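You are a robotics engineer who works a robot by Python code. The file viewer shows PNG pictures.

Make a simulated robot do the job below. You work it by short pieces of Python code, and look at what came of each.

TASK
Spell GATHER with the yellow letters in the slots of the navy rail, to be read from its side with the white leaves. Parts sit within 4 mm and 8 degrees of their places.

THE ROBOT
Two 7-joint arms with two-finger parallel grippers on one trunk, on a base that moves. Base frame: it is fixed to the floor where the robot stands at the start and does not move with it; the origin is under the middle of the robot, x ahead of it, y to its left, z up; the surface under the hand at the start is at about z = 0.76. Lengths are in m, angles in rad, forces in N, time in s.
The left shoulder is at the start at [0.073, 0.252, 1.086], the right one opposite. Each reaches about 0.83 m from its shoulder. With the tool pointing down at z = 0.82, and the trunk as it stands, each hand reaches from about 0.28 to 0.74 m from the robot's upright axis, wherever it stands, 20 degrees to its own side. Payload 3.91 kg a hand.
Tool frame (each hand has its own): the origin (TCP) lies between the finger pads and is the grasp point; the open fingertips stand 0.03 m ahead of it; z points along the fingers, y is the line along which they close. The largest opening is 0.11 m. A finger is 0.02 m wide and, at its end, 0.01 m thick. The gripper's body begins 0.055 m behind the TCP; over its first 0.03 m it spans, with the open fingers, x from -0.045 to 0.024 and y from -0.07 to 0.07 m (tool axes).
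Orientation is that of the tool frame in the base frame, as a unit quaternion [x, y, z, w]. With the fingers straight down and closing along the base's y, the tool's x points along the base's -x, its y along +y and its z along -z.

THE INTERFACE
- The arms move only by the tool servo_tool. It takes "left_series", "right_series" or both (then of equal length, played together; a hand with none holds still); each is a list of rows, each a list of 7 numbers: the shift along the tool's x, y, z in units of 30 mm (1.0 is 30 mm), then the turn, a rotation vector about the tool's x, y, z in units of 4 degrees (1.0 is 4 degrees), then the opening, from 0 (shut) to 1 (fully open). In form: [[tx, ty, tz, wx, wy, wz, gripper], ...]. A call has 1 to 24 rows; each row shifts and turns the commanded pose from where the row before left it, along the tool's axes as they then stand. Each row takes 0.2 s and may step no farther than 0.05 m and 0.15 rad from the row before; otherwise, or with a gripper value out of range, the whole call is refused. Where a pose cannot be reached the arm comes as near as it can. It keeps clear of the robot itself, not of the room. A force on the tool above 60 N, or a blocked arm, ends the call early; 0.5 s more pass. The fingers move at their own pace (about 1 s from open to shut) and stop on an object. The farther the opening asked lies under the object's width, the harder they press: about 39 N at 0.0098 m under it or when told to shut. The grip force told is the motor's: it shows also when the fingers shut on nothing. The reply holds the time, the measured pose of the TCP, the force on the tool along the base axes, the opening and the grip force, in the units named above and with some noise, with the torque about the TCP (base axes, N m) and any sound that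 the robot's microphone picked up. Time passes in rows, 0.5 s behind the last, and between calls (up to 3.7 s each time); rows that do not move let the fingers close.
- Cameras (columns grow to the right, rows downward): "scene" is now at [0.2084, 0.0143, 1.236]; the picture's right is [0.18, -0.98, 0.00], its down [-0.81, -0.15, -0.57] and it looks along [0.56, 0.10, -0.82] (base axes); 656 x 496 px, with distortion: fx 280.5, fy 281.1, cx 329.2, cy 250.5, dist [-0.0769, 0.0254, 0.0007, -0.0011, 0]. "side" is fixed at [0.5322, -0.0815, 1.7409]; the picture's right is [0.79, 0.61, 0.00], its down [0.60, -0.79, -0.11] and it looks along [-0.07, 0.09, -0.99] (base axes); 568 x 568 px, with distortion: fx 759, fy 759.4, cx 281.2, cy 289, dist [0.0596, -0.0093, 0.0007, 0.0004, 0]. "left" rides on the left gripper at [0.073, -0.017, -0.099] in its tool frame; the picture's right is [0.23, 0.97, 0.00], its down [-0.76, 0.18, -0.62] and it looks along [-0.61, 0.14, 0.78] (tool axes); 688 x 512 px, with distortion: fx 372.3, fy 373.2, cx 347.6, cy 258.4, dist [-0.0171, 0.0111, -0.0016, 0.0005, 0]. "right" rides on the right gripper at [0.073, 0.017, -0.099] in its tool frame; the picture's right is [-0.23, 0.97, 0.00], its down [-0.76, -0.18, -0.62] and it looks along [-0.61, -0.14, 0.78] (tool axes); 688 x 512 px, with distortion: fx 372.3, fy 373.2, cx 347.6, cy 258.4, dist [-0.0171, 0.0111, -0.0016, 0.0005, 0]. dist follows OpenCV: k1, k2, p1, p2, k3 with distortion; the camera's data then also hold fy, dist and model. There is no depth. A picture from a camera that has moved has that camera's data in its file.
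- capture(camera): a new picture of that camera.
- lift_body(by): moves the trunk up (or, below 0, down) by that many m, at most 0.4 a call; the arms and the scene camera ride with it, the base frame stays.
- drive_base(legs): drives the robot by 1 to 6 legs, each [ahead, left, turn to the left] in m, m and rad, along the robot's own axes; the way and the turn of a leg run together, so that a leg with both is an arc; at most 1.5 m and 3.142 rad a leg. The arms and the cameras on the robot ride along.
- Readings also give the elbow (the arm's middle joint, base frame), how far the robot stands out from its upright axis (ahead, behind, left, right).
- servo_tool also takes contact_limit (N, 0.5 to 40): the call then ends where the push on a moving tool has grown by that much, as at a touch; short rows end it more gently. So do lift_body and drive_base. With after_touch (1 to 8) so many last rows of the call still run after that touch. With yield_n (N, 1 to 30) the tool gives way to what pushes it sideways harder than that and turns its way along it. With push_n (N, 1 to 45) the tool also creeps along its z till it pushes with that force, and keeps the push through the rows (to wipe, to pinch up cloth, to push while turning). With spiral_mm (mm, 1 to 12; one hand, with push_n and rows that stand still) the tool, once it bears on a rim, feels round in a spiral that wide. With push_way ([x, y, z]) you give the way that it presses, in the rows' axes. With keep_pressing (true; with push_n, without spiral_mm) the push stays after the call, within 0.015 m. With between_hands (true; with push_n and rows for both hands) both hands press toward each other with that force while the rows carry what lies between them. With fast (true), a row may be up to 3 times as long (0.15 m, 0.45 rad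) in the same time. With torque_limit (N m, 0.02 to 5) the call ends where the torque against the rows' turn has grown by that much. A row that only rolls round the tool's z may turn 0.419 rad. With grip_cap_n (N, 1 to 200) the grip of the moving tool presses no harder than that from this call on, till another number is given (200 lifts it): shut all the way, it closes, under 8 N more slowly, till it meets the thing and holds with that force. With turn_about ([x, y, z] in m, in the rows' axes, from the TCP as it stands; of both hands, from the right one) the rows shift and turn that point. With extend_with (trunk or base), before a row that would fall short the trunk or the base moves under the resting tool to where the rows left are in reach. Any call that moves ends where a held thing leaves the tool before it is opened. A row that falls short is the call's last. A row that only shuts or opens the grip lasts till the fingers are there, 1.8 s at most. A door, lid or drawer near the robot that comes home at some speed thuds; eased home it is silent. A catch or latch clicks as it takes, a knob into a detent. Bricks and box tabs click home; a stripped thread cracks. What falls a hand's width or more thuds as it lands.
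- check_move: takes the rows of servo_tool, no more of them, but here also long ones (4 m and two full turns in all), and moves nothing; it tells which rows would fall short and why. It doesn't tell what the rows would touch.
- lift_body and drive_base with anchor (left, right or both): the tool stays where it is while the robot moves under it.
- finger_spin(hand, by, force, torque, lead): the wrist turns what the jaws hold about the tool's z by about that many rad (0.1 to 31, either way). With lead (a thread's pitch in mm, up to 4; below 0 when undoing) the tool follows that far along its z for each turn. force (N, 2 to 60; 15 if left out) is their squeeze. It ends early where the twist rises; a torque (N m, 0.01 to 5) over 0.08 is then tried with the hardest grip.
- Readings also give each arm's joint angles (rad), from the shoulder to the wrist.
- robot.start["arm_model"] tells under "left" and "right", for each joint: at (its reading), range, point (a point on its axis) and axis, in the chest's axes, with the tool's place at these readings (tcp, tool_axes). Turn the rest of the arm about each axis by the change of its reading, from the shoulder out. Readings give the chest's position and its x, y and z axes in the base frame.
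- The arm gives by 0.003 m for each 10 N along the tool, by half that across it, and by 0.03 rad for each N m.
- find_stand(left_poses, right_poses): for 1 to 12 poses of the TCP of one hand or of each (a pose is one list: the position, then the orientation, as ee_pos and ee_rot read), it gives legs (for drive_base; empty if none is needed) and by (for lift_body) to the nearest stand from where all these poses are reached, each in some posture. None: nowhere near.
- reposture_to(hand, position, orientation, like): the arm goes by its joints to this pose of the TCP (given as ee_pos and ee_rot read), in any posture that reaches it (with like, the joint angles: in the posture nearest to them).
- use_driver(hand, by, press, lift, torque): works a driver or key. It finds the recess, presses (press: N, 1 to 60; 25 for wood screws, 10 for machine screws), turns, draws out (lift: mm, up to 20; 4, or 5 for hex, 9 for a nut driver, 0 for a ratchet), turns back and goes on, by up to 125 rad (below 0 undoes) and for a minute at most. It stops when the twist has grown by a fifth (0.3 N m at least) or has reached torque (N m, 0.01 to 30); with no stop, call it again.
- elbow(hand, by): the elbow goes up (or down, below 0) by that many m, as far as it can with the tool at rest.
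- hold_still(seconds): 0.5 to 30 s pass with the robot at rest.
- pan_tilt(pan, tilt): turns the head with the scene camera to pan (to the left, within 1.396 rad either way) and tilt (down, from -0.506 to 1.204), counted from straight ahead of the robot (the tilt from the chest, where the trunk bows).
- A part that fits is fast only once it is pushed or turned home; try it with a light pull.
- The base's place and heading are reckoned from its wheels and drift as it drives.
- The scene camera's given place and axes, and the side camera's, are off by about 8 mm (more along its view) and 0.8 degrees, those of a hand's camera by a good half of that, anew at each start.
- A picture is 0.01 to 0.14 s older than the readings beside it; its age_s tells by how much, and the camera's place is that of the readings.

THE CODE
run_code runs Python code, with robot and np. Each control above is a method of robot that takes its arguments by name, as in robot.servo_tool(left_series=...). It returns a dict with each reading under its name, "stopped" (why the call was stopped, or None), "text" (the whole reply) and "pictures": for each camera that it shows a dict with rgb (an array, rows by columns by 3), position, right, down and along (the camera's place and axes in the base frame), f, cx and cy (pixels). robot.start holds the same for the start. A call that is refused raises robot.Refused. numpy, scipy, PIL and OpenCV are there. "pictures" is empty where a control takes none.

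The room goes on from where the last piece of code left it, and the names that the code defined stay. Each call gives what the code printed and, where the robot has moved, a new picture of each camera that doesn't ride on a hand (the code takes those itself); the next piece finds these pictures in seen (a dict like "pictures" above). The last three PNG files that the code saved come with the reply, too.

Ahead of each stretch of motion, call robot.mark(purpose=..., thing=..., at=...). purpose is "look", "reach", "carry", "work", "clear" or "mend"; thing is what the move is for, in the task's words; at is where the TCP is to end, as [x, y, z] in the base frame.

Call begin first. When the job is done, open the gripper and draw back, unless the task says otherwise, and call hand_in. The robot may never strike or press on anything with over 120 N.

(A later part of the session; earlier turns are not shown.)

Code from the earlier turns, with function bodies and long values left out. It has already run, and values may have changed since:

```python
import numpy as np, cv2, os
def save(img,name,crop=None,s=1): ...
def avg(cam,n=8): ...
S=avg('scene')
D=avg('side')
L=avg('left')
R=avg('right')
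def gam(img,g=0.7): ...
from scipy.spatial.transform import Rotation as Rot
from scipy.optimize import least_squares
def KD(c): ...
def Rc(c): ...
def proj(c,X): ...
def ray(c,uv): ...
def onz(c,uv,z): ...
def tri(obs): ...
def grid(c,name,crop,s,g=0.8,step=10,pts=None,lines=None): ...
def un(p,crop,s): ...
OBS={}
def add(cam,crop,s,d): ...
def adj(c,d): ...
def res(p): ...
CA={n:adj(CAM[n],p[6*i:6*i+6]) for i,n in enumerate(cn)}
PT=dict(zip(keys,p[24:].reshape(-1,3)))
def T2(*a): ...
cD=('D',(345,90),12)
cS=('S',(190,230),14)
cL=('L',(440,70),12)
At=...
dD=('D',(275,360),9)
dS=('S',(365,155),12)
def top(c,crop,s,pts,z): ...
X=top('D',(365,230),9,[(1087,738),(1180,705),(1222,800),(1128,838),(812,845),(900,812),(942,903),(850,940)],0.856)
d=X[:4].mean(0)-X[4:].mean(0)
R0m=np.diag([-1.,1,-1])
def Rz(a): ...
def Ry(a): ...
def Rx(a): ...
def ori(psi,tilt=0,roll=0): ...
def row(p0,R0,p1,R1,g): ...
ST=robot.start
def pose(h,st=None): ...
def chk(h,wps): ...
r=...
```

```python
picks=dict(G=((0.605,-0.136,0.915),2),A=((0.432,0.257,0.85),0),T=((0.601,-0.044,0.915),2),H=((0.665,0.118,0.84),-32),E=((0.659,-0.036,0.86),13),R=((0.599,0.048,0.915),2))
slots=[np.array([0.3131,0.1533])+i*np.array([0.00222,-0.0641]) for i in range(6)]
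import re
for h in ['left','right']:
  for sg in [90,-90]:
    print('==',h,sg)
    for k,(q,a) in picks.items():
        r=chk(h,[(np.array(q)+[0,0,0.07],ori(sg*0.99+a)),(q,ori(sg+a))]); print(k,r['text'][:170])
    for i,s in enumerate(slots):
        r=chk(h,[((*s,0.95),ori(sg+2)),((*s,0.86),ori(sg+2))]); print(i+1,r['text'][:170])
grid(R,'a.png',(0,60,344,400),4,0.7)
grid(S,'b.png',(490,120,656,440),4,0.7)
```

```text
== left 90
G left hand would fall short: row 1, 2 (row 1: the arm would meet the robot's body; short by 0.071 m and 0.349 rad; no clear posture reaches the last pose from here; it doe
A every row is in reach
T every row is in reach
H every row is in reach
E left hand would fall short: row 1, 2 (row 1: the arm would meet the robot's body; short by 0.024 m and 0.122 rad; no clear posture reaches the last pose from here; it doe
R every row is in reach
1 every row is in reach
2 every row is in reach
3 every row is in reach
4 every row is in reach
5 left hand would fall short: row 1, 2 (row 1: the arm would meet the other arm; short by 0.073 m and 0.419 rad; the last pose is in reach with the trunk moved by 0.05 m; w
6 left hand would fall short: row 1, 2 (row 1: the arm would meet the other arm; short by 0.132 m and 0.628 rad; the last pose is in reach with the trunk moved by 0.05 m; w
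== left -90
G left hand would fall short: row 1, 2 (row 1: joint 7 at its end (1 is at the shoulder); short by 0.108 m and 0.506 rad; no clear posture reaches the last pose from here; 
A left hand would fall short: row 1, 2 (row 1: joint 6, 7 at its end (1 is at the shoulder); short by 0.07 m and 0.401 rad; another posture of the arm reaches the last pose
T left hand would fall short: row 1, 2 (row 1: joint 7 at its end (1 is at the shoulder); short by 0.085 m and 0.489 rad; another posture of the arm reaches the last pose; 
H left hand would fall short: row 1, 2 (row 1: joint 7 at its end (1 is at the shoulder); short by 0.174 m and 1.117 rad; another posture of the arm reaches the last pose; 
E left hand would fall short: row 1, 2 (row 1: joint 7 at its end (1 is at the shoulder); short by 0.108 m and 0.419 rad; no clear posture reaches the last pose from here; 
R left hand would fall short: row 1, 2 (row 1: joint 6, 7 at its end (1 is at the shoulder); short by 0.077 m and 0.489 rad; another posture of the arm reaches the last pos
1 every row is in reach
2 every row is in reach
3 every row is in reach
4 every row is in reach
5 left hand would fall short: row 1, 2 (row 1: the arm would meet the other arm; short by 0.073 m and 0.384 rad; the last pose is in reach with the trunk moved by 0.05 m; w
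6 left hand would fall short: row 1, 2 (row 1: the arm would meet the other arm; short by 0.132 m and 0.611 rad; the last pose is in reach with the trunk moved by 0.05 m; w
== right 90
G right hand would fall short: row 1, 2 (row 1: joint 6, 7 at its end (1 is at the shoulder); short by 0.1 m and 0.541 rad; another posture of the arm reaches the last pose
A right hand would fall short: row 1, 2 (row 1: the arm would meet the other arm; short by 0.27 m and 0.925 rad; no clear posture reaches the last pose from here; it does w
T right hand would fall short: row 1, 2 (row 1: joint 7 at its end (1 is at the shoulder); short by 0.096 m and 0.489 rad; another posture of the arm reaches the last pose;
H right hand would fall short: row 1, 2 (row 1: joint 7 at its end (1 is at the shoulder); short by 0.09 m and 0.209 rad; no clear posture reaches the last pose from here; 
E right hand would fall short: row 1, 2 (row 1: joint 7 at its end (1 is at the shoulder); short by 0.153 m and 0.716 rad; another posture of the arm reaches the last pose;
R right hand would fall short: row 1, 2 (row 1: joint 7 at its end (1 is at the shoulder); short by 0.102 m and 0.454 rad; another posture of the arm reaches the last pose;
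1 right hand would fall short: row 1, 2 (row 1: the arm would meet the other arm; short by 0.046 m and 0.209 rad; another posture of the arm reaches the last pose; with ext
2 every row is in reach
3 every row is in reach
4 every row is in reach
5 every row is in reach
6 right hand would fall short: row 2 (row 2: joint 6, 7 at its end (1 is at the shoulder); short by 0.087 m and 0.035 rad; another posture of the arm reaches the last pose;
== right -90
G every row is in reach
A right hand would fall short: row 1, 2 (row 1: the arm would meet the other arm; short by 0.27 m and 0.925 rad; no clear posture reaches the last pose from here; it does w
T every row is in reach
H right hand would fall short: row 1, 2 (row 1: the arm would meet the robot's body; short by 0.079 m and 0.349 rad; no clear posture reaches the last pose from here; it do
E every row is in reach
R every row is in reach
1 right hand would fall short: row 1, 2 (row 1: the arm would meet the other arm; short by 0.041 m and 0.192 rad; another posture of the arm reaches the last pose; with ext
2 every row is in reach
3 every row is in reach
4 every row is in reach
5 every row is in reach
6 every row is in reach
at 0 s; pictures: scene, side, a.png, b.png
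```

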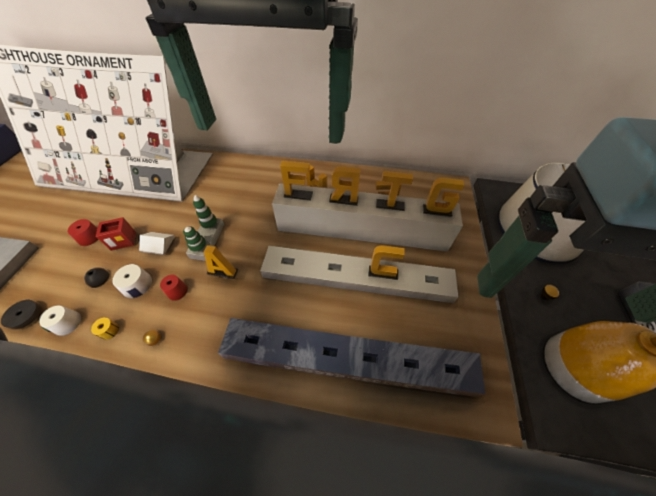

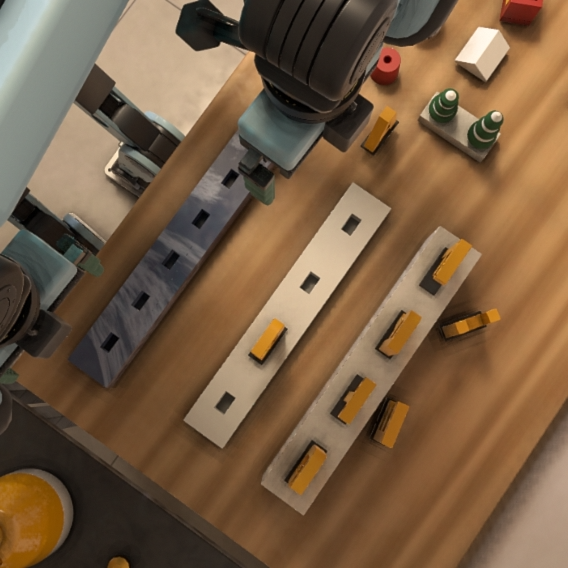

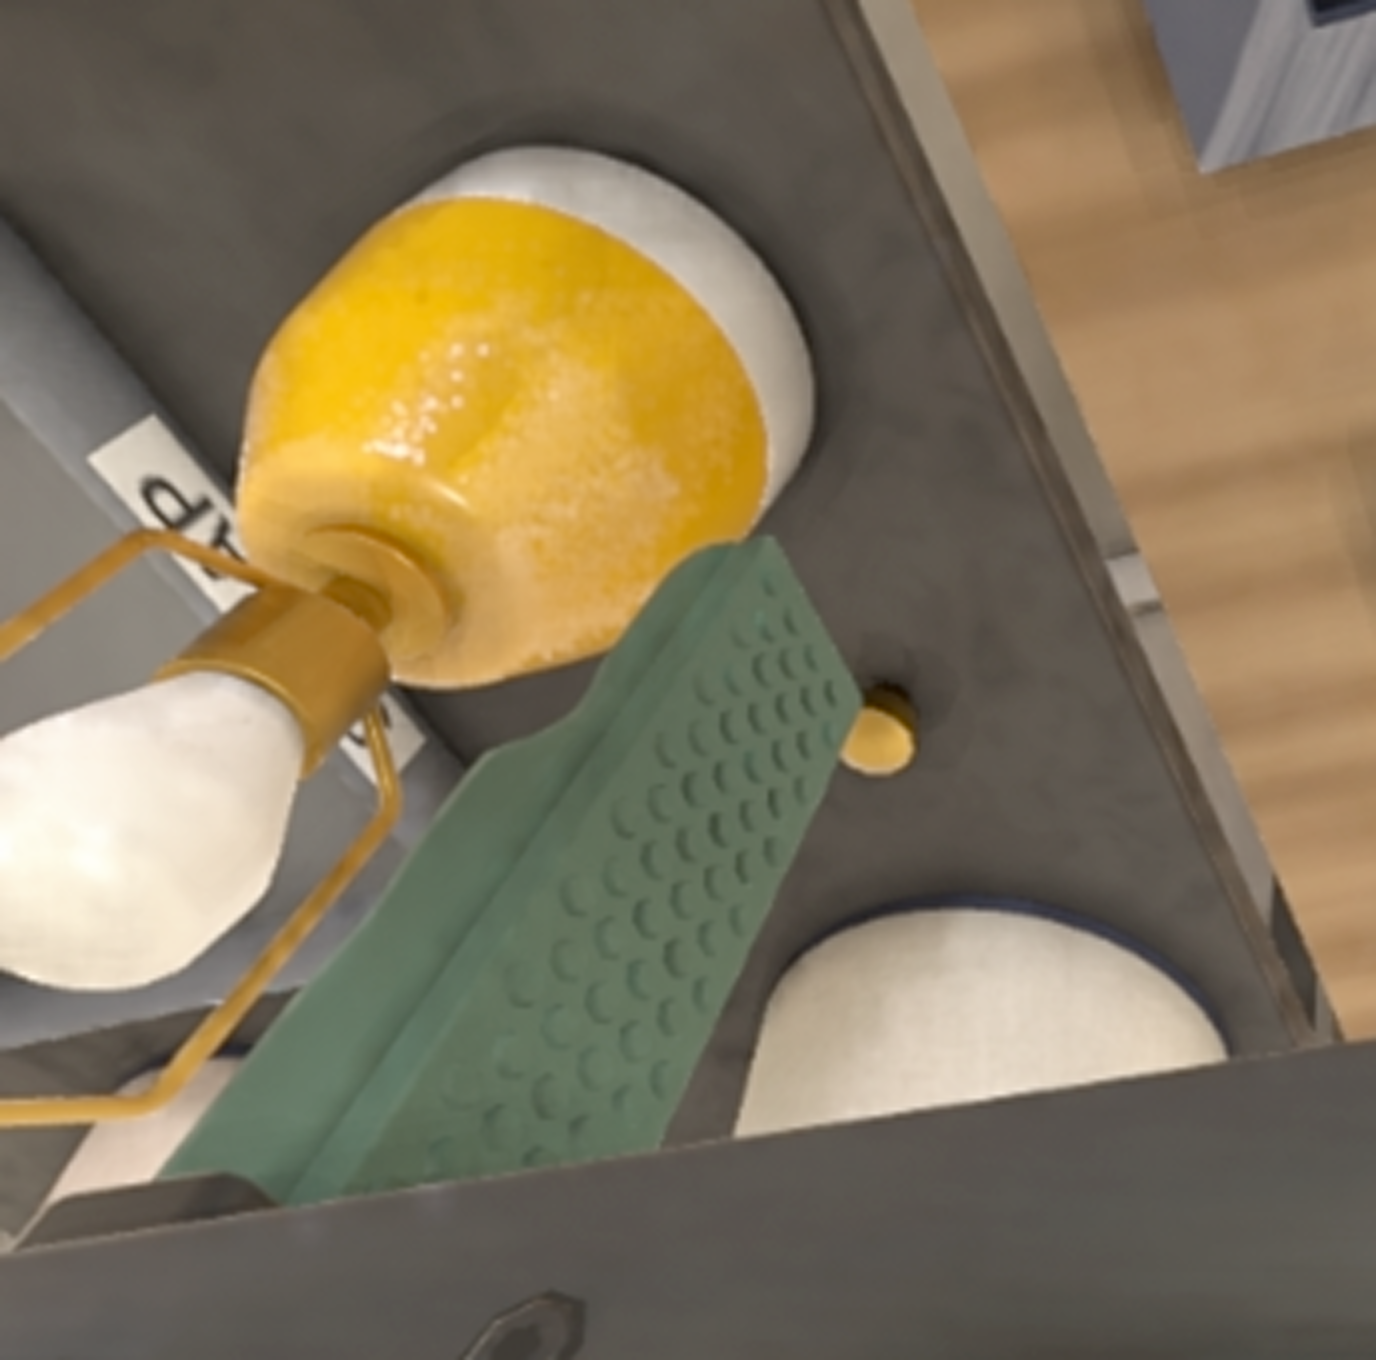

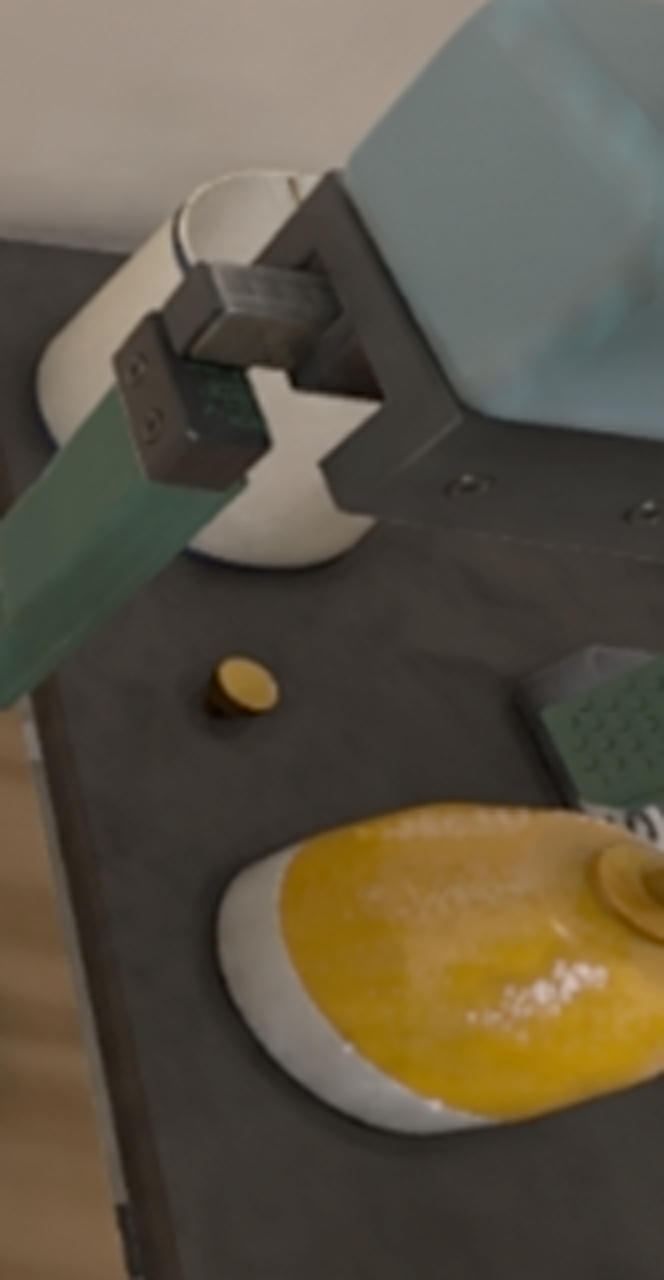

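```python
eR=('R',(0,60),4);eS=('S',(490,120),4)
T2(eR+((880,740),),eS+((247,685),),('D',(0,0),1,(119,567)))
c=T2(eR+((372,592),),eS+((660,890),))
def onaxis(cam,uv,xy):
    v=ray(cam,uv)[0];o=cam['position']; t=((xy-o[:2])@v[:2])/(v[:2]@v[:2]); return o+t*v
for nm,p_ in dict(bulb=(120,830),bulbtop=(30,890),sock=(280,680)).items(): print(nm,onaxis(CA['R'],un(p_,(0,60),4),c[:2]).round(3))
for z in [0.9,0.93,0.96,1.0,1.03]: print(z,onz(CA['R'],[un(p_,(0,60),4) for p_ in [(147,535),(395,805),(155,1105),(0,640),(0,1112)]],z)[:,:2].round(3).tolist())
AM=robot.start['arm_model']
def fk(h,q,chp=None,chR=None):
    m=AM[h]; Rm=np.eye(3); t=np.zeros(3); pts=[];axs=[]
    for i in range(7):
        a=np.array(m['axis'][i]);a=a/np.linalg.norm(a); p=np.array(m['point'][i])
        pts.append(Rm@p+t); axs.append(Rm@a)
        Ri=Rot.from_rotvec(a*(q[i]-m['at'][i])).as_matrix()
        t=t+Rm@(p-Ri@p); Rm=Rm@Ri
    tcp=Rm@np.array(m['tcp'])+t; Rt=Rm@np.array(m['tool_axes']).T
    chp=np.array(ST['chest position']) if chp is None else chp
    chR=np.array(ST['chest axes']).T if chR is None else chR
    return chR@tcp+chp,chR@Rt,np.array(pts)@chR.T+chp,np.array(axs)@chR.T
for h in ['left','right']:
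    a=fk(h,AM[h]['at']); print(a[0].round(4),a[1].round(3),a[2].round(3),sep='\n')
```

```text
[ 0.5026 -0.3714  0.7857] [[-0.5, -0.6], [-0.2, -0.5], [-0.0, -0.1]]
[ 0.3683 -0.3863  0.9075] [[0.5, 0.4], [0.3, 0.4]]
bulb [ 0.367 -0.387  0.985]
bulbtop [ 0.365 -0.388  1.002]
sock [ 0.368 -0.387  0.94 ]
0.9 [[0.348, -0.43], [0.424, -0.426], [0.505, -0.564], [0.363, -0.481], [0.498, -0.61]]
0.93 [[0.339, -0.399], [0.406, -0.395], [0.478, -0.518], [0.352, -0.444], [0.472, -0.559]]
0.96 [[0.329, -0.367], [0.388, -0.364], [0.452, -0.472], [0.341, -0.407], [0.446, -0.508]]
1.0 [[0.316, -0.325], [0.364, -0.323], [0.416, -0.41], [0.326, -0.358], [0.411, -0.44]]
1.03 [[0.306, -0.294], [0.346, -0.292], [0.389, -0.364], [0.314, -0.321], [0.385, -0.388]]
[0.4212 0.0983 1.131 ]
[[-1.  0.  0.]
 [ 0.  1. -0.]
 [-0. -0. -1.]]
[[0.074 0.182 1.085]
 [0.074 0.252 1.085]
 [0.161 0.294 1.109]
 [0.372 0.369 1.18 ]
 [0.406 0.287 1.232]
 [0.421 0.098 1.321]
 [0.421 0.098 1.266]]
[ 0.3289 -0.1603  1.0753]
[[-1.  0.  0.]
 [ 0.  1. -0.]
 [-0. -0. -1.]]
[[ 0.074 -0.182  1.085]
 [ 0.074 -0.252  1.085]
 [ 0.153 -0.312  1.091]
 [ 0.352 -0.433  1.122]
 [ 0.363 -0.346  1.177]
 [ 0.329 -0.16   1.265]
 [ 0.329 -0.16   1.21 ]]
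at 0 s; pictures: none, as the robot has not moved
```

```python
def segd(a,b,P):
    t=np.clip((P-a)@(b-a)/((b-a)@(b-a)),0,1); return np.linalg.norm(P-a-t[:,None]*(b-a),axis=1).min()
lamp=np.array([[0.368+dx,-0.386,z] for dx in (-0.035,0,0.035) for z in np.arange(0.9,1.03,0.02)]+[[0.368,-0.386,1.06]])
def elbows(sh,w):
    a,b=0.3335,0.3095; d=np.linalg.norm(w-sh); u=(w-sh)/d; x=(a*a-b*b+d*d)/(2*d); r=np.sqrt(max(a*a-x*x,0))
    o=np.cross(u,[0,0,1]);o/=np.linalg.norm(o); v=np.cross(o,u)
    return [sh+x*u+r*(o*np.cos(t)+v*np.sin(t)) for t in np.radians([-30,-15,0,15,30])]
for dy in [0,0.12,0.15,0.18,0.21]:
    sh=np.array([0.074,-0.252+dy,1.085]); out=[]
    for x in np.arange(0.32,0.66,0.02):
        for y in (-0.167+(x-0.32)*0.11,):
            for z in (0.86,0.92,0.98):
                w=np.array([x,y,z+0.19]); out.append([min(segd(sh,e,lamp),segd(e,w,lamp)) for e in elbows(sh,w)])
    print(dy,np.min(out,0).round(3))
dy=0.18; sft=np.array([0,dy,0])
def P3(k,dz=0): return np.array(picks[k][0])+[0,0,dz]-sft
def S3(i,z): return np.array([*slots[i],z])-sft
for k,i,pk in [('G',0,-88),('T',2,-88),('H',3,-122),('R',5,-268),('E',4,-257)]:
    w=[(S3(2,0.95),ori(-88)),((S3(2,0.98)+P3(k,0.07))/2,ori((pk-88)/2)),(P3(k,0.07),ori(pk)),(P3(k),ori(pk)),(P3(k,0.09),ori(pk)),((S3(i,0.98)+P3(k,0.09))/2,ori((pk-88)/2)),(S3(i,0.93),ori(-88)),(S3(i,0.86),ori(-88))]
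    print(k,chk('right',w)['text'][:250])
print(chk('left',[(P3('A',0.07),ori(90)),(P3('A'),ori(90)),(P3('A',0.07),ori(90)),(S3(1,0.93),ori(92)),(S3(1,0.86),ori(92))])['text'])
print(onz(CA['D'],[(110,165),(180,130),(100,245)],0.1))
```

```text
0 [0.002 0.006 0.003 0.055 0.104]
0.12 [0.039 0.038 0.055 0.082 0.127]
0.15 [0.06  0.057 0.069 0.096 0.137]
0.18 [0.082 0.079 0.087 0.112 0.148]
0.21 [0.104 0.102 0.107 0.129 0.16 ]
G every row is in reach
T every row is in reach
H right hand would fall short: row 7, 8 (row 7: joint 4 at its end (1 is at the shoulder); short by 0.007 m and 0.017 rad; the last pose is in reach with the trunk moved by 0.05 m; with extend_with the robot looks for a place from which the rows are in
R every row is in reach
E right hand would fall short: row 8 (row 8: joint 4 at its end (1 is at the shoulder); short by 0.071 m and 0.0 rad; the last pose is in reach with the trunk moved by 0.05 m; with extend_with the robot looks for a place from which the rows are in reac
left hand would fall short: row 4, 5 (row 4: the arm would meet the other arm; short by 0.051 m and 0.0 rad; the last pose is in reach with the trunk moved by 0.05 m; with extend_with the robot looks for a place from which the rows are in reach)
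[[-0.07172737  0.07527268  0.1       ]
 [ 0.00207338  0.23297786  0.1       ]
 [ 0.02398161 -0.07882122  0.1       ]]
at 0 s; pictures: scene, side
```

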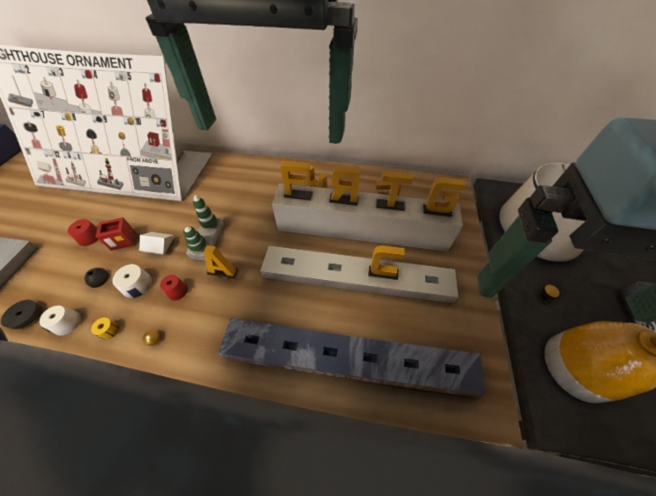

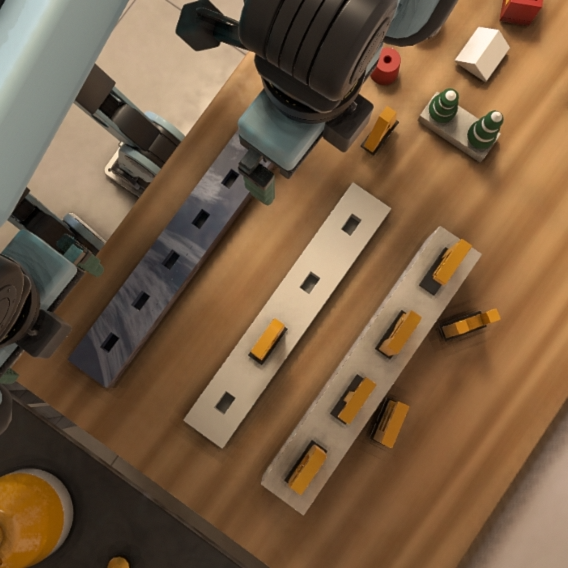

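```python
from scipy.special import comb
from scipy.spatial.transform import Slerp
ps=[robot.capture(camera='left')['pictures']['left'] for i in range(6)]
print(np.std([q['position'] for q in ps],0),np.std([q['along'] for q in ps],0))
def bez(C,n=400):
    C=np.array(C,float);k=len(C)-1;t=np.linspace(0,1,n)
    return sum(comb(k,i)*((t**i)*(1-t)**(k-i))[:,None]*C[i] for i in range(k+1))
def ease(n,a=0.22):
    t=np.linspace(0,1,1001); v=np.minimum(1,np.minimum((t+.03)/a,(1.03-t)/a)); s=np.cumsum(v); s=(s-s[0])/(s[-1]-s[0])
    return np.interp(np.arange(1,n+1)/n,t,s)
def yaw_of(Rm): 
    M=Rm@R0m.T; return np.degrees(np.arctan2(M[1,0]-M[0,1],M[0,0]+M[1,1]))
def curve(h,pts,R1,g,dpsi=None,rot=(0,1),gw=(0,0.6),n=None,vmax=0.044,poly=None):
    """poses along a Bezier curve from the present pose; yaw by dpsi between fractions rot of the time"""
    p0,Ra=pose(h); g0=min(1,ST[h+'_width']/0.11) if GC.get(h) is None else GC[h]
    B=bez([p0]+list(pts)) if poly is None else poly
    Ls=np.r_[0,np.cumsum(np.linalg.norm(np.diff(B,axis=0),axis=1))]
    d=(yaw_of(R1)-yaw_of(Ra)+180)%360-180
    if dpsi is not None: d+=360*round((dpsi-d)/360)
    rest=Rot.from_matrix((Rz(d)@Ra).T@R1).as_rotvec()
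    for N in ([n] if n else range(2,80)):
        s=ease(N); P=np.c_[[np.interp(s*Ls[-1],Ls,B[:,j]) for j in range(3)]].T
        tt=np.arange(1,N+1)/N
        f=np.interp(np.clip((tt-rot[0])/(rot[1]-rot[0]),0,1),np.linspace(0,1,201),np.r_[0,ease(200,0.15)])
        Rs=[Rz(d*x)@Ra@Rot.from_rotvec(rest*x).as_matrix() for x in f]
        gs=g0+(g-g0)*np.clip((tt-gw[0])/(gw[1]-gw[0]),0,1)
        rows=[];pp,Rp=p0,Ra
        for a,b,c in zip(P,Rs,gs): rows.append(row(pp,Rp,a,b,c)); pp,Rp=a,b
        A=np.array(rows)
        if np.linalg.norm(A[:,:3],axis=1).max()*0.03<=vmax and np.linalg.norm(A[:,3:6],axis=1).max()*np.radians(4)<=0.146: break
    return rows,P
GC={}
def rep(r,h):
    p,Rm=pose(h,r)
    print(h,'t',r['t'],'stopped',r['stopped'],'p',p,'yaw %.2f'%yaw_of(Rm),'z',Rm[:,2].round(4),'F',r[h+'_ft_force'],'T',r[h+'_torque'],'w',r[h+'_width'],'gf',r[h+'_grip_force'],'elb',r[h+'_elbow'],'q',r[h+'_joint angles'],'chest',r['chest position'])
    ex=[k for k in r if k not in robot.start]
    if ex: print({k:r[k] for k in ex})
def run(h,rows,**kw):
    global ST
    for i in range(0,len(rows),24):
        r=robot.servo_tool(**{h+'_series':[list(map(float,x)) for x in rows[i:i+24]]},**kw); ST=r
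        if r['stopped']: break
    GC[h]=rows[-1][6]; rep(r,h); return r
tgt=np.array([0.432,0.257,0.915])
rows,P_=curve('left',[(0.428,0.22,1.09),(0.432,0.257,1.0),tgt],ori(91),0.32,rot=(0,0.92))
print(len(rows),robot.check_move(left_series=rows)['text'])
robot.mark(purpose='reach',thing='letter A',at=[0.432,0.257,0.85])
r=run('left',rows)
L1=avg('left',4); L1['tcp']=pose('left'); grid(L1,'a.png',(0,0,688,512),2)
```

```text
[0. 0. 0.] [1.11022302e-16 0.00000000e+00 0.00000000e+00]
14 every row is in reach
left t 3.2 stopped None p [0.4333 0.2571 0.9139] yaw 91.13 z [-0.0014 -0.0014 -1.    ] F [-0.1, 0.4, 0.3] T [0.0, 0.0, -0.01] w 0.035 gf 0.1 elb [0.2727, 0.5195, 1.1202] q [2.318, 1.016, -1.747, 2.145, -1.48, 1.511, -0.435] chest [0.0568, 0.0004, 1.0923]
{"left joints allow a turn about the tool's z of": [2.443, -3.316]}
at 3 s; pictures: scene, side, a.png
```

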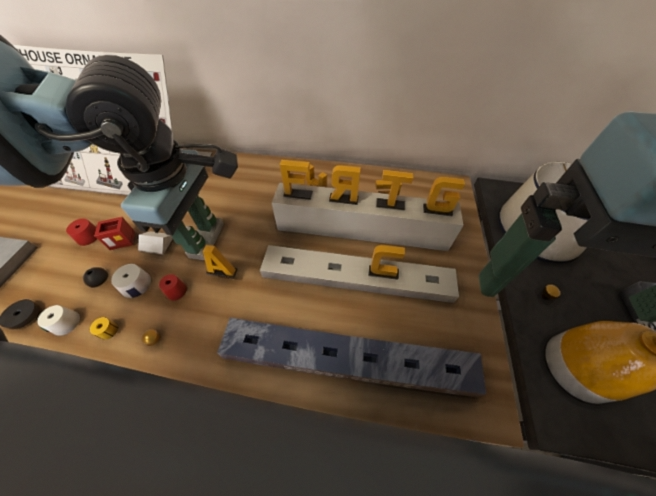

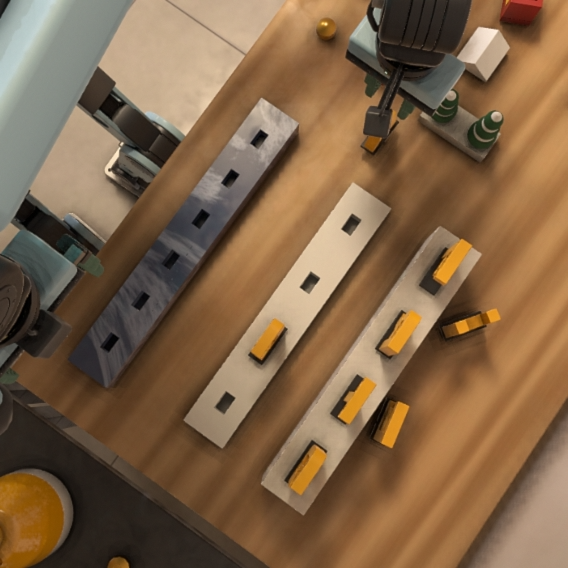

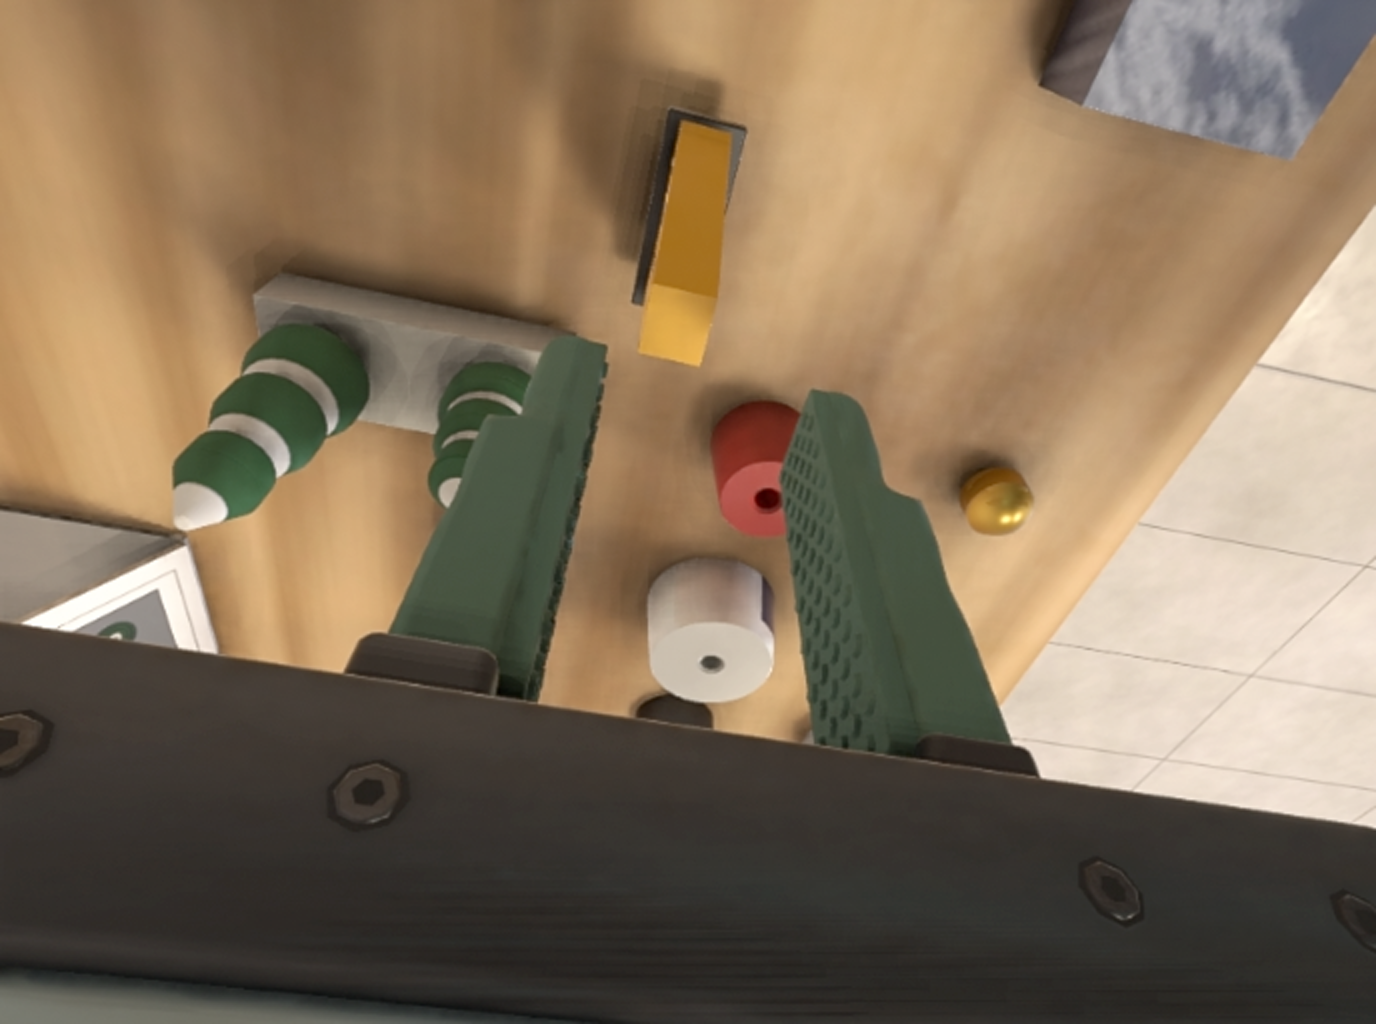

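```python
D1=avg('side');S1=avg('scene')
print({k:S1[k] for k in ['position','along']})
grid(L1,'a.png',(255,40,445,260),6,0.7)
grid(L1,'b.png',(500,0,688,100),7,0.7)
grid(D1,'c.png',(190,85,320,240),8,0.7)
```

```text
{'position': array([0.2092, 0.0144, 1.2333]), 'along': array([ 0.5614,  0.105 , -0.8208])}
at 3 s; pictures: a.png, b.png, c.png
```

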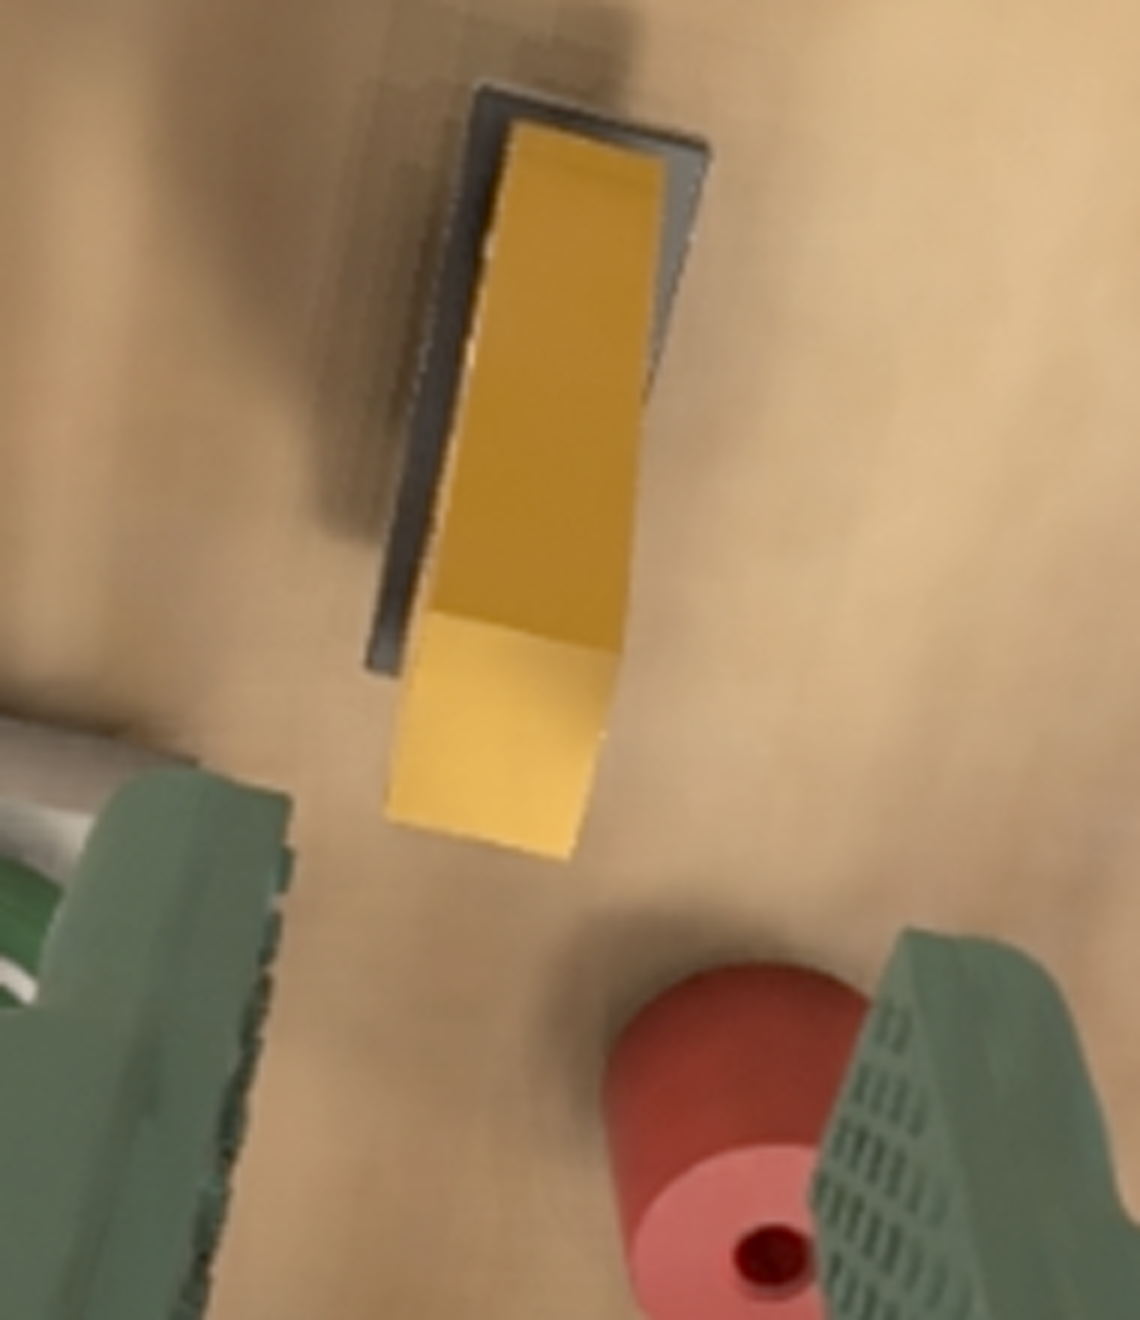

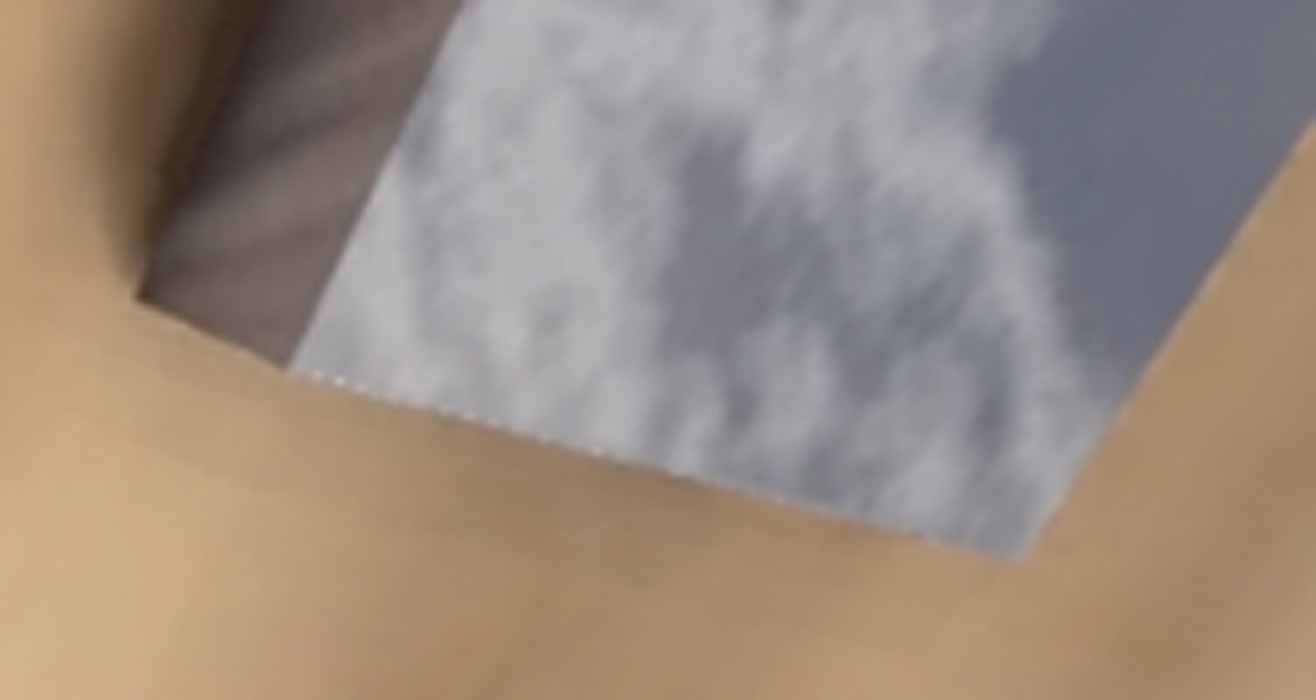

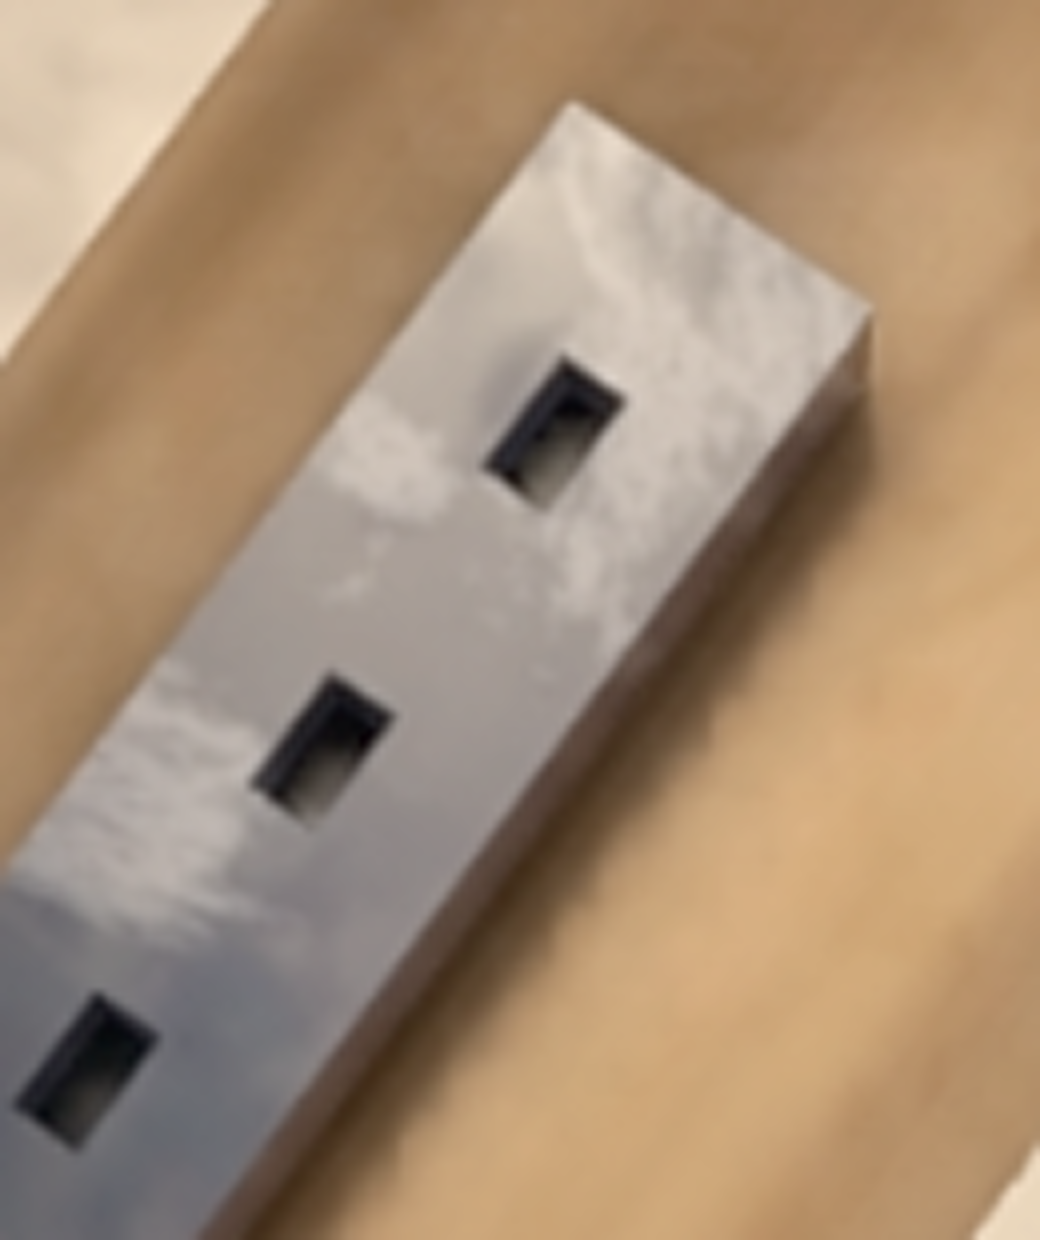

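```python
L['tcp']=pose('left',robot.start); R['tcp']=pose('right',robot.start)
VIEW=dict(S=(S,'S'),D=(D,'D'),L=(L,'L'),R=(R,'R'),L1=(L1,'L'))
add('D',(345,90),12,dict(A0=(412,315),A1=(517,388),A2=(615,262),A3=(507,188)))
add('S',(190,230),14,dict(A0=(322,320),A1=(362,228),A2=(235,212),A3=(192,305)))
add('L',(440,70),12,dict(A0=(720,540),A1=(645,703),A2=(825,748),A3=(900,578)))
add('L1',(255,40),6,dict(A0=(624,653),A1=(430,610),A2=(384,818),A3=(571,861)))
add('L1',(500,0),7,dict(rFL=(287,373),rNL=(1022,562)))
add('D',(190,85),8,dict(rNL=(572,97),rFL=(873,312),r1=(553,433),r2=(323,750),r3=(87,1070),r1NL=(565,353),r1FL=(627,400),r1NR=(480,467),r3NL=(97,990),r3FL=(161,1036),r3FR=(77,1152),r3NR=(13,1104)))
add('R',(260,0),3.5,dict(r6NR=(224,181),r6NL=(312,156),r6FL=(325,209),r6FR=(241,235),r5NR=(469,107),r5NL=(561,80),r5FL=(568,136),r5FR=(479,164)))
# fingertip inner corners: (view, uv, x sign, y sign, opening)
FING=[('L1',un((291,798),(255,40),6),1,-1,0.035),('L1',un((903,928),(255,40),6),1,1,0.035),('L1',un((810,1190),(255,40),6),-1,1,0.035),
      ('L',un((571,553),(50,10),4),1,-1,0.11),('L',un((577,757),(50,10),4),-1,-1,0.11),('L',un((1000,433),(0,0),2),1,1,0.11),('L',un((959,510),(0,0),2),-1,1,0.11),
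      ('R',un((860,438),(260,0),3.5),1,1,0.11),('R',un((855,615),(260,0),3.5),-1,1,0.11),('R',un((770,535),(0,60),4),1,-1,0.11),('R',un((864,700),(0,60),4),-1,-1,0.11)]
def railpt(k,q):
    cx,cy,cz,a,pit,ln,wd,sl,sw=q
    if k[1] in 'NF': u=(ln/2 if k[2]=='L' else -ln/2); v=(wd/2 if k[1]=='F' else -wd/2)
    else:
        u=(3.5-int(k[1]))*pit; v=0
        if len(k)==4: u+=(sl/2 if k[3]=='L' else -sl/2); v=(sw/2 if k[2]=='F' else -sw/2)
    return np.array([cx+v*np.cos(a)-u*np.sin(a),cy+v*np.sin(a)+u*np.cos(a),cz])
RAIL=np.array([0.3187,-0.007,0.7958,0.035,0.0641,0.416,0.06,0.019,0.012])
MNT={}
def BA(verbose=True):
    global RAIL,CV,MNT,FG
    vn=list(VIEW); ms=['S','D','L','R']
    ks=[k for k in OBS if k[0]!='r' and len(OBS[k])>=2]; rk=[k for k in OBS if k[0]=='r']
    for k in ks:
        if k not in PT: PT[k]=tri([(VIEW[c][0],uv) for c,uv in OBS[k].items()])[0]
    n0=24+6*len(vn)
    def cams(p): return {v:adj(adj(VIEW[v][0],p[24+6*i:30+6*i]),p[6*ms.index(VIEW[v][1]):6*ms.index(VIEW[v][1])+6]) for i,v in enumerate(vn)}
    def f(p,show=False):
        C=cams(p); q=p[n0:n0+9]; fg=p[n0+9:n0+12]; X=dict(zip(ks,p[n0+12:].reshape(-1,3))); r=[]
        for k in rk: X[k]=railpt(k,q)
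        for v in vn:
            kk=[k for k in X if v in OBS[k]]
            if not kk: continue
            e=proj(C[v],[X[k] for k in kk])-np.array([OBS[k][v] for k in kk]); r+=list(e.ravel()/(0.3 if VIEW[v][1] in 'SD' else 0.5))
            if show: print(v,'rms %.2f'%np.sqrt((e**2).mean()),{k:x.round(1).tolist() for k,x in zip(kk,e) if np.abs(x).max()>0.9})
        for v,uv,sx,sy,w in FING:
            c0=VIEW[v][0]; m=ms.index(VIEW[v][1]); c=adj(c0,p[6*m:6*m+6]); tp,tR=c0['tcp']
            e=proj(c,tp+tR@[sx*fg[0],sy*(w/2+fg[2]),fg[1]])[0]-uv; r+=list(e/1.2)
            if show: print('f',v,e.round(1),end=' ')
        r+=list((fg-[0.009,0.03,0])/[0.002,0.0007,0.0007])
        for i,n in enumerate(ms):
            s=1 if n in 'SD' else 0.55
            r+=list(p[6*i:6*i+3]/(s*np.array([.005,.005,.009])))+list(p[6*i+3:6*i+6]/(s*0.009))
        for i,v in enumerate(vn): r+=list(p[24+6*i:27+6*i]/0.0004)+list(p[27+6*i:30+6*i]/0.0012)
        for grp in (lambda k:k[0]=='l',lambda k:k[0]=='t' and k[1]!='b',lambda k:k[0]=='A'):
            z=np.array([X[k][2] for k in ks if grp(k)]); r+=list((z-z.mean())/0.0002)
        return np.array(r)
    p0=np.r_[np.concatenate([MNT.get(m,np.zeros(6)) for m in ms]),np.zeros(6*len(vn)),RAIL,[0.009,0.03,0],np.array([PT[k] for k in ks]).ravel()]
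    s=least_squares(f,p0,loss='soft_l1',f_scale=2,x_scale=0.001,max_nfev=15); p=s.x
    if verbose: f(p,True); print()
    MNT={m:p[6*i:6*i+6] for i,m in enumerate(ms)}; RAIL=p[n0:n0+9]; FG=p[n0+9:n0+12]; CV=cams(p); PT.update(zip(ks,p[n0+12:].reshape(-1,3)))
    for m in ms: print(m,MNT[m].round(4))
    print('rail',RAIL.round(4),'yaw',np.degrees(RAIL[3]),'fing',FG.round(4)); print({v:p[24+6*i:30+6*i].round(4).tolist() for i,v in enumerate(vn)})
BA()
for k in ['A0','A1','A2','A3','Ha','Hb','tNL','tbNL','lNL']: print(k,PT[k].round(4))
Ac=np.mean([PT['A%d'%i] for i in range(4)],0); print(Ac)
c=adj(L1,MNT['L']); X=onz(c,[OBS['A%d'%i]['L1'] for i in range(4)],Ac[2]); print(X.round(4),X.mean(0))
X=onz(c,[un(p_,(255,40),6) for p_ in [(712,152),(478,92),(363,670)]],Ac[2]-0.070); print(X.round(4),(X[0]+X[2])/2,np.degrees(np.arctan2(X[1,0]-X[2,0],X[2,1]-X[1,1])))
```

```text
S rms 0.23 {'tbNR': [-1.0, 0.1]}
D rms 0.21 {}
L rms 0.27 {}
R rms 0.31 {}
L1 rms 0.37 {}
f L1 [-5.2 -1.7] f L1 [-2.4 -0.8] f L1 [-2.1 -2.5] f L [0.7 2.1] f L [ 0.6 -0. ] f L [ 3.1 -0.2] f L [1.3 0.3] f R [-0.5  0.1] f R [-0.7  1.1] f R [0.1 0.3] f R [-1.  -0.2] 
S [ 0.0082  0.001  -0.0143  0.0006  0.0049 -0.0008]
D [ 0.0007 -0.005   0.0021  0.0064 -0.0013  0.0016]
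L [-0.0001 -0.0016  0.0078  0.0016 -0.0063 -0.0022]
R [ 0.0003  0.0052  0.0096 -0.0003  0.0007  0.001 ]
rail [ 0.3232 -0.0078  0.7947  0.0349  0.0638  0.4116  0.0597  0.0229  0.0127] yaw 2.0007747715828295 fing [0.0096 0.0293 0.0018]
{'S': [-0.0004, 0.0, 0.0043, 0.0002, 0.0011, -0.0002], 'D': [0.0, -0.0, 0.0001, 0.0013, -0.0003, 0.0003], 'L': [-0.0001, 0.0, -0.0003, 0.0009, -0.0021, -0.0004], 'R': [0.0008, 0.0002, 0.0, 0.0004, 0.0011, 0.0002], 'L1': [0.0013, 0.0004, 0.0005, -0.0013, 0.0002, 0.0001]}
A0 [0.4292 0.2464 0.8554]
A1 [0.4428 0.2467 0.8554]
A2 [0.4427 0.2629 0.8554]
A3 [0.4288 0.2627 0.8554]
Ha [0.6559 0.1006 0.8549]
Hb [0.677  0.1328 0.8549]
tNL [0.5662 0.1842 0.8478]
tbNL [0.5648 0.184  0.7654]
lNL [0.4468 0.1806 0.788 ]
[0.43586379 0.25469496 0.85541863]
[[0.4307 0.246  0.8554]
 [0.4444 0.2463 0.8554]
 [0.4444 0.2624 0.8554]
 [0.4303 0.2623 0.8554]] [0.43745054 0.25423423 0.85541863]
[[0.4267 0.2263 0.7854]
 [0.4481 0.2268 0.7854]
 [0.4477 0.2812 0.7854]] [0.43718147 0.25375837 0.78541863] 0.4436145310480126
at 3 s; pictures: none, as the robot has not moved
```

```python
for nm,c in [('L',L),('L0',robot.start['pictures']['left']),('L1',L1),('R',R),('R0',robot.start['pictures']['right'])]:
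    tp,tR=c['tcp'] if 'tcp' in c else (L['tcp'] if nm[0]=='L' else R['tcp'])
    print(nm,c['position'],((c['position']-tp)@tR).round(4),(Rc(c)@tR).round(4).tolist())
print(r['pictures'].keys())
if 'left' in r['pictures']:
    c=r['pictures']['left']; tp,tR=pose('left'); print(c['position'],((c['position']-tp)@tR).round(4),(Rc(c)@tR).round(4).tolist())
x=robot.capture(camera='left'); print(x['text'],x['taken'])
print(r['text'])
print(S['position'],S1['position'],robot.start['pictures']['scene']['position'])
```

```text
L [0.3468 0.0817 1.2293] [ 0.073  -0.0169 -0.098 ] [[0.2265, 0.974, 0.0011], [-0.7619, 0.1779, -0.6228], [-0.6068, 0.1402, 0.7824]]
L0 [0.3468 0.0817 1.2293] [ 0.073  -0.0169 -0.098 ] [[0.2265, 0.974, 0.0011], [-0.7619, 0.1779, -0.6228], [-0.6068, 0.1402, 0.7824]]
L1 [0.4498 0.1845 1.0132] [ 0.0731 -0.0149 -0.0992] [[0.2284, 0.9736, 0.0022], [-0.7616, 0.1801, -0.6225], [-0.6064, 0.1405, 0.7826]]
R [ 0.2552 -0.1432  1.175 ] [ 0.0727  0.0173 -0.0991] [[-0.2246, 0.9745, 0.0001], [-0.7612, -0.1754, -0.6243], [-0.6084, -0.1403, 0.7812]]
R0 [ 0.2552 -0.1432  1.175 ] [ 0.0727  0.0173 -0.0991] [[-0.2246, 0.9745, 0.0001], [-0.7612, -0.1754, -0.6243], [-0.6084, -0.1403, 0.7812]]
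dict_keys([])
taken 
t: 3.2
left_ee_pos: [0.4333, 0.2571, 0.9139]
left_ee_rot: [0.714, -0.7, 0.0, 0.001]
left_ft_force: [-0.1, 0.4, 0.3]
left_torque: [0.0, 0.0, -0.01]
left_width: 0.035
left_grip_force: 0.1
left_joint angles: [2.318, 1.016, -1.747, 2.145, -1.48, 1.511, -0.435]
left_elbow: [0.2727, 0.5195, 1.1202]
right_ee_pos: [0.328, -0.1606, 1.076]
right_ee_rot: [0.001, 1.0, 0.0, 0.0]
right_ft_force: [-1.0, -0.1, 0.7]
right_torque: [0.02, 0.01, -0.03]
right_width: 0.1102
right_grip_force: 0.1
right_joint angles: [2.185, 0.644, -0.962, 2.265, -1.07, 2.012, -1.386]
right_elbow: [0.3496, -0.4323, 1.1209]
left joints allow a turn about the tool's z of: [2.443, -3.316]
trunk travel left (down, up): [-0.35, 0.164]
robot x, y, heading: [0.0008, -0.0017, 0.001]
stands out: [0.489, 0.307, 0.587, 0.508]
chest position: [0.0568, 0.0004, 1.0923]
chest axes: [[0.858, 0.0, -0.5137], [0.0, 1.0, 0.0], [0.5137, 0.0, 0.858]]
head pan, tilt: [0.185, 0.963]
[0.2084 0.0143 1.236 ] [0.2092 0.0144 1.2333] [0.2084 0.0143 1.236 ]
at 3 s; pictures: none, as the robot has not moved
```

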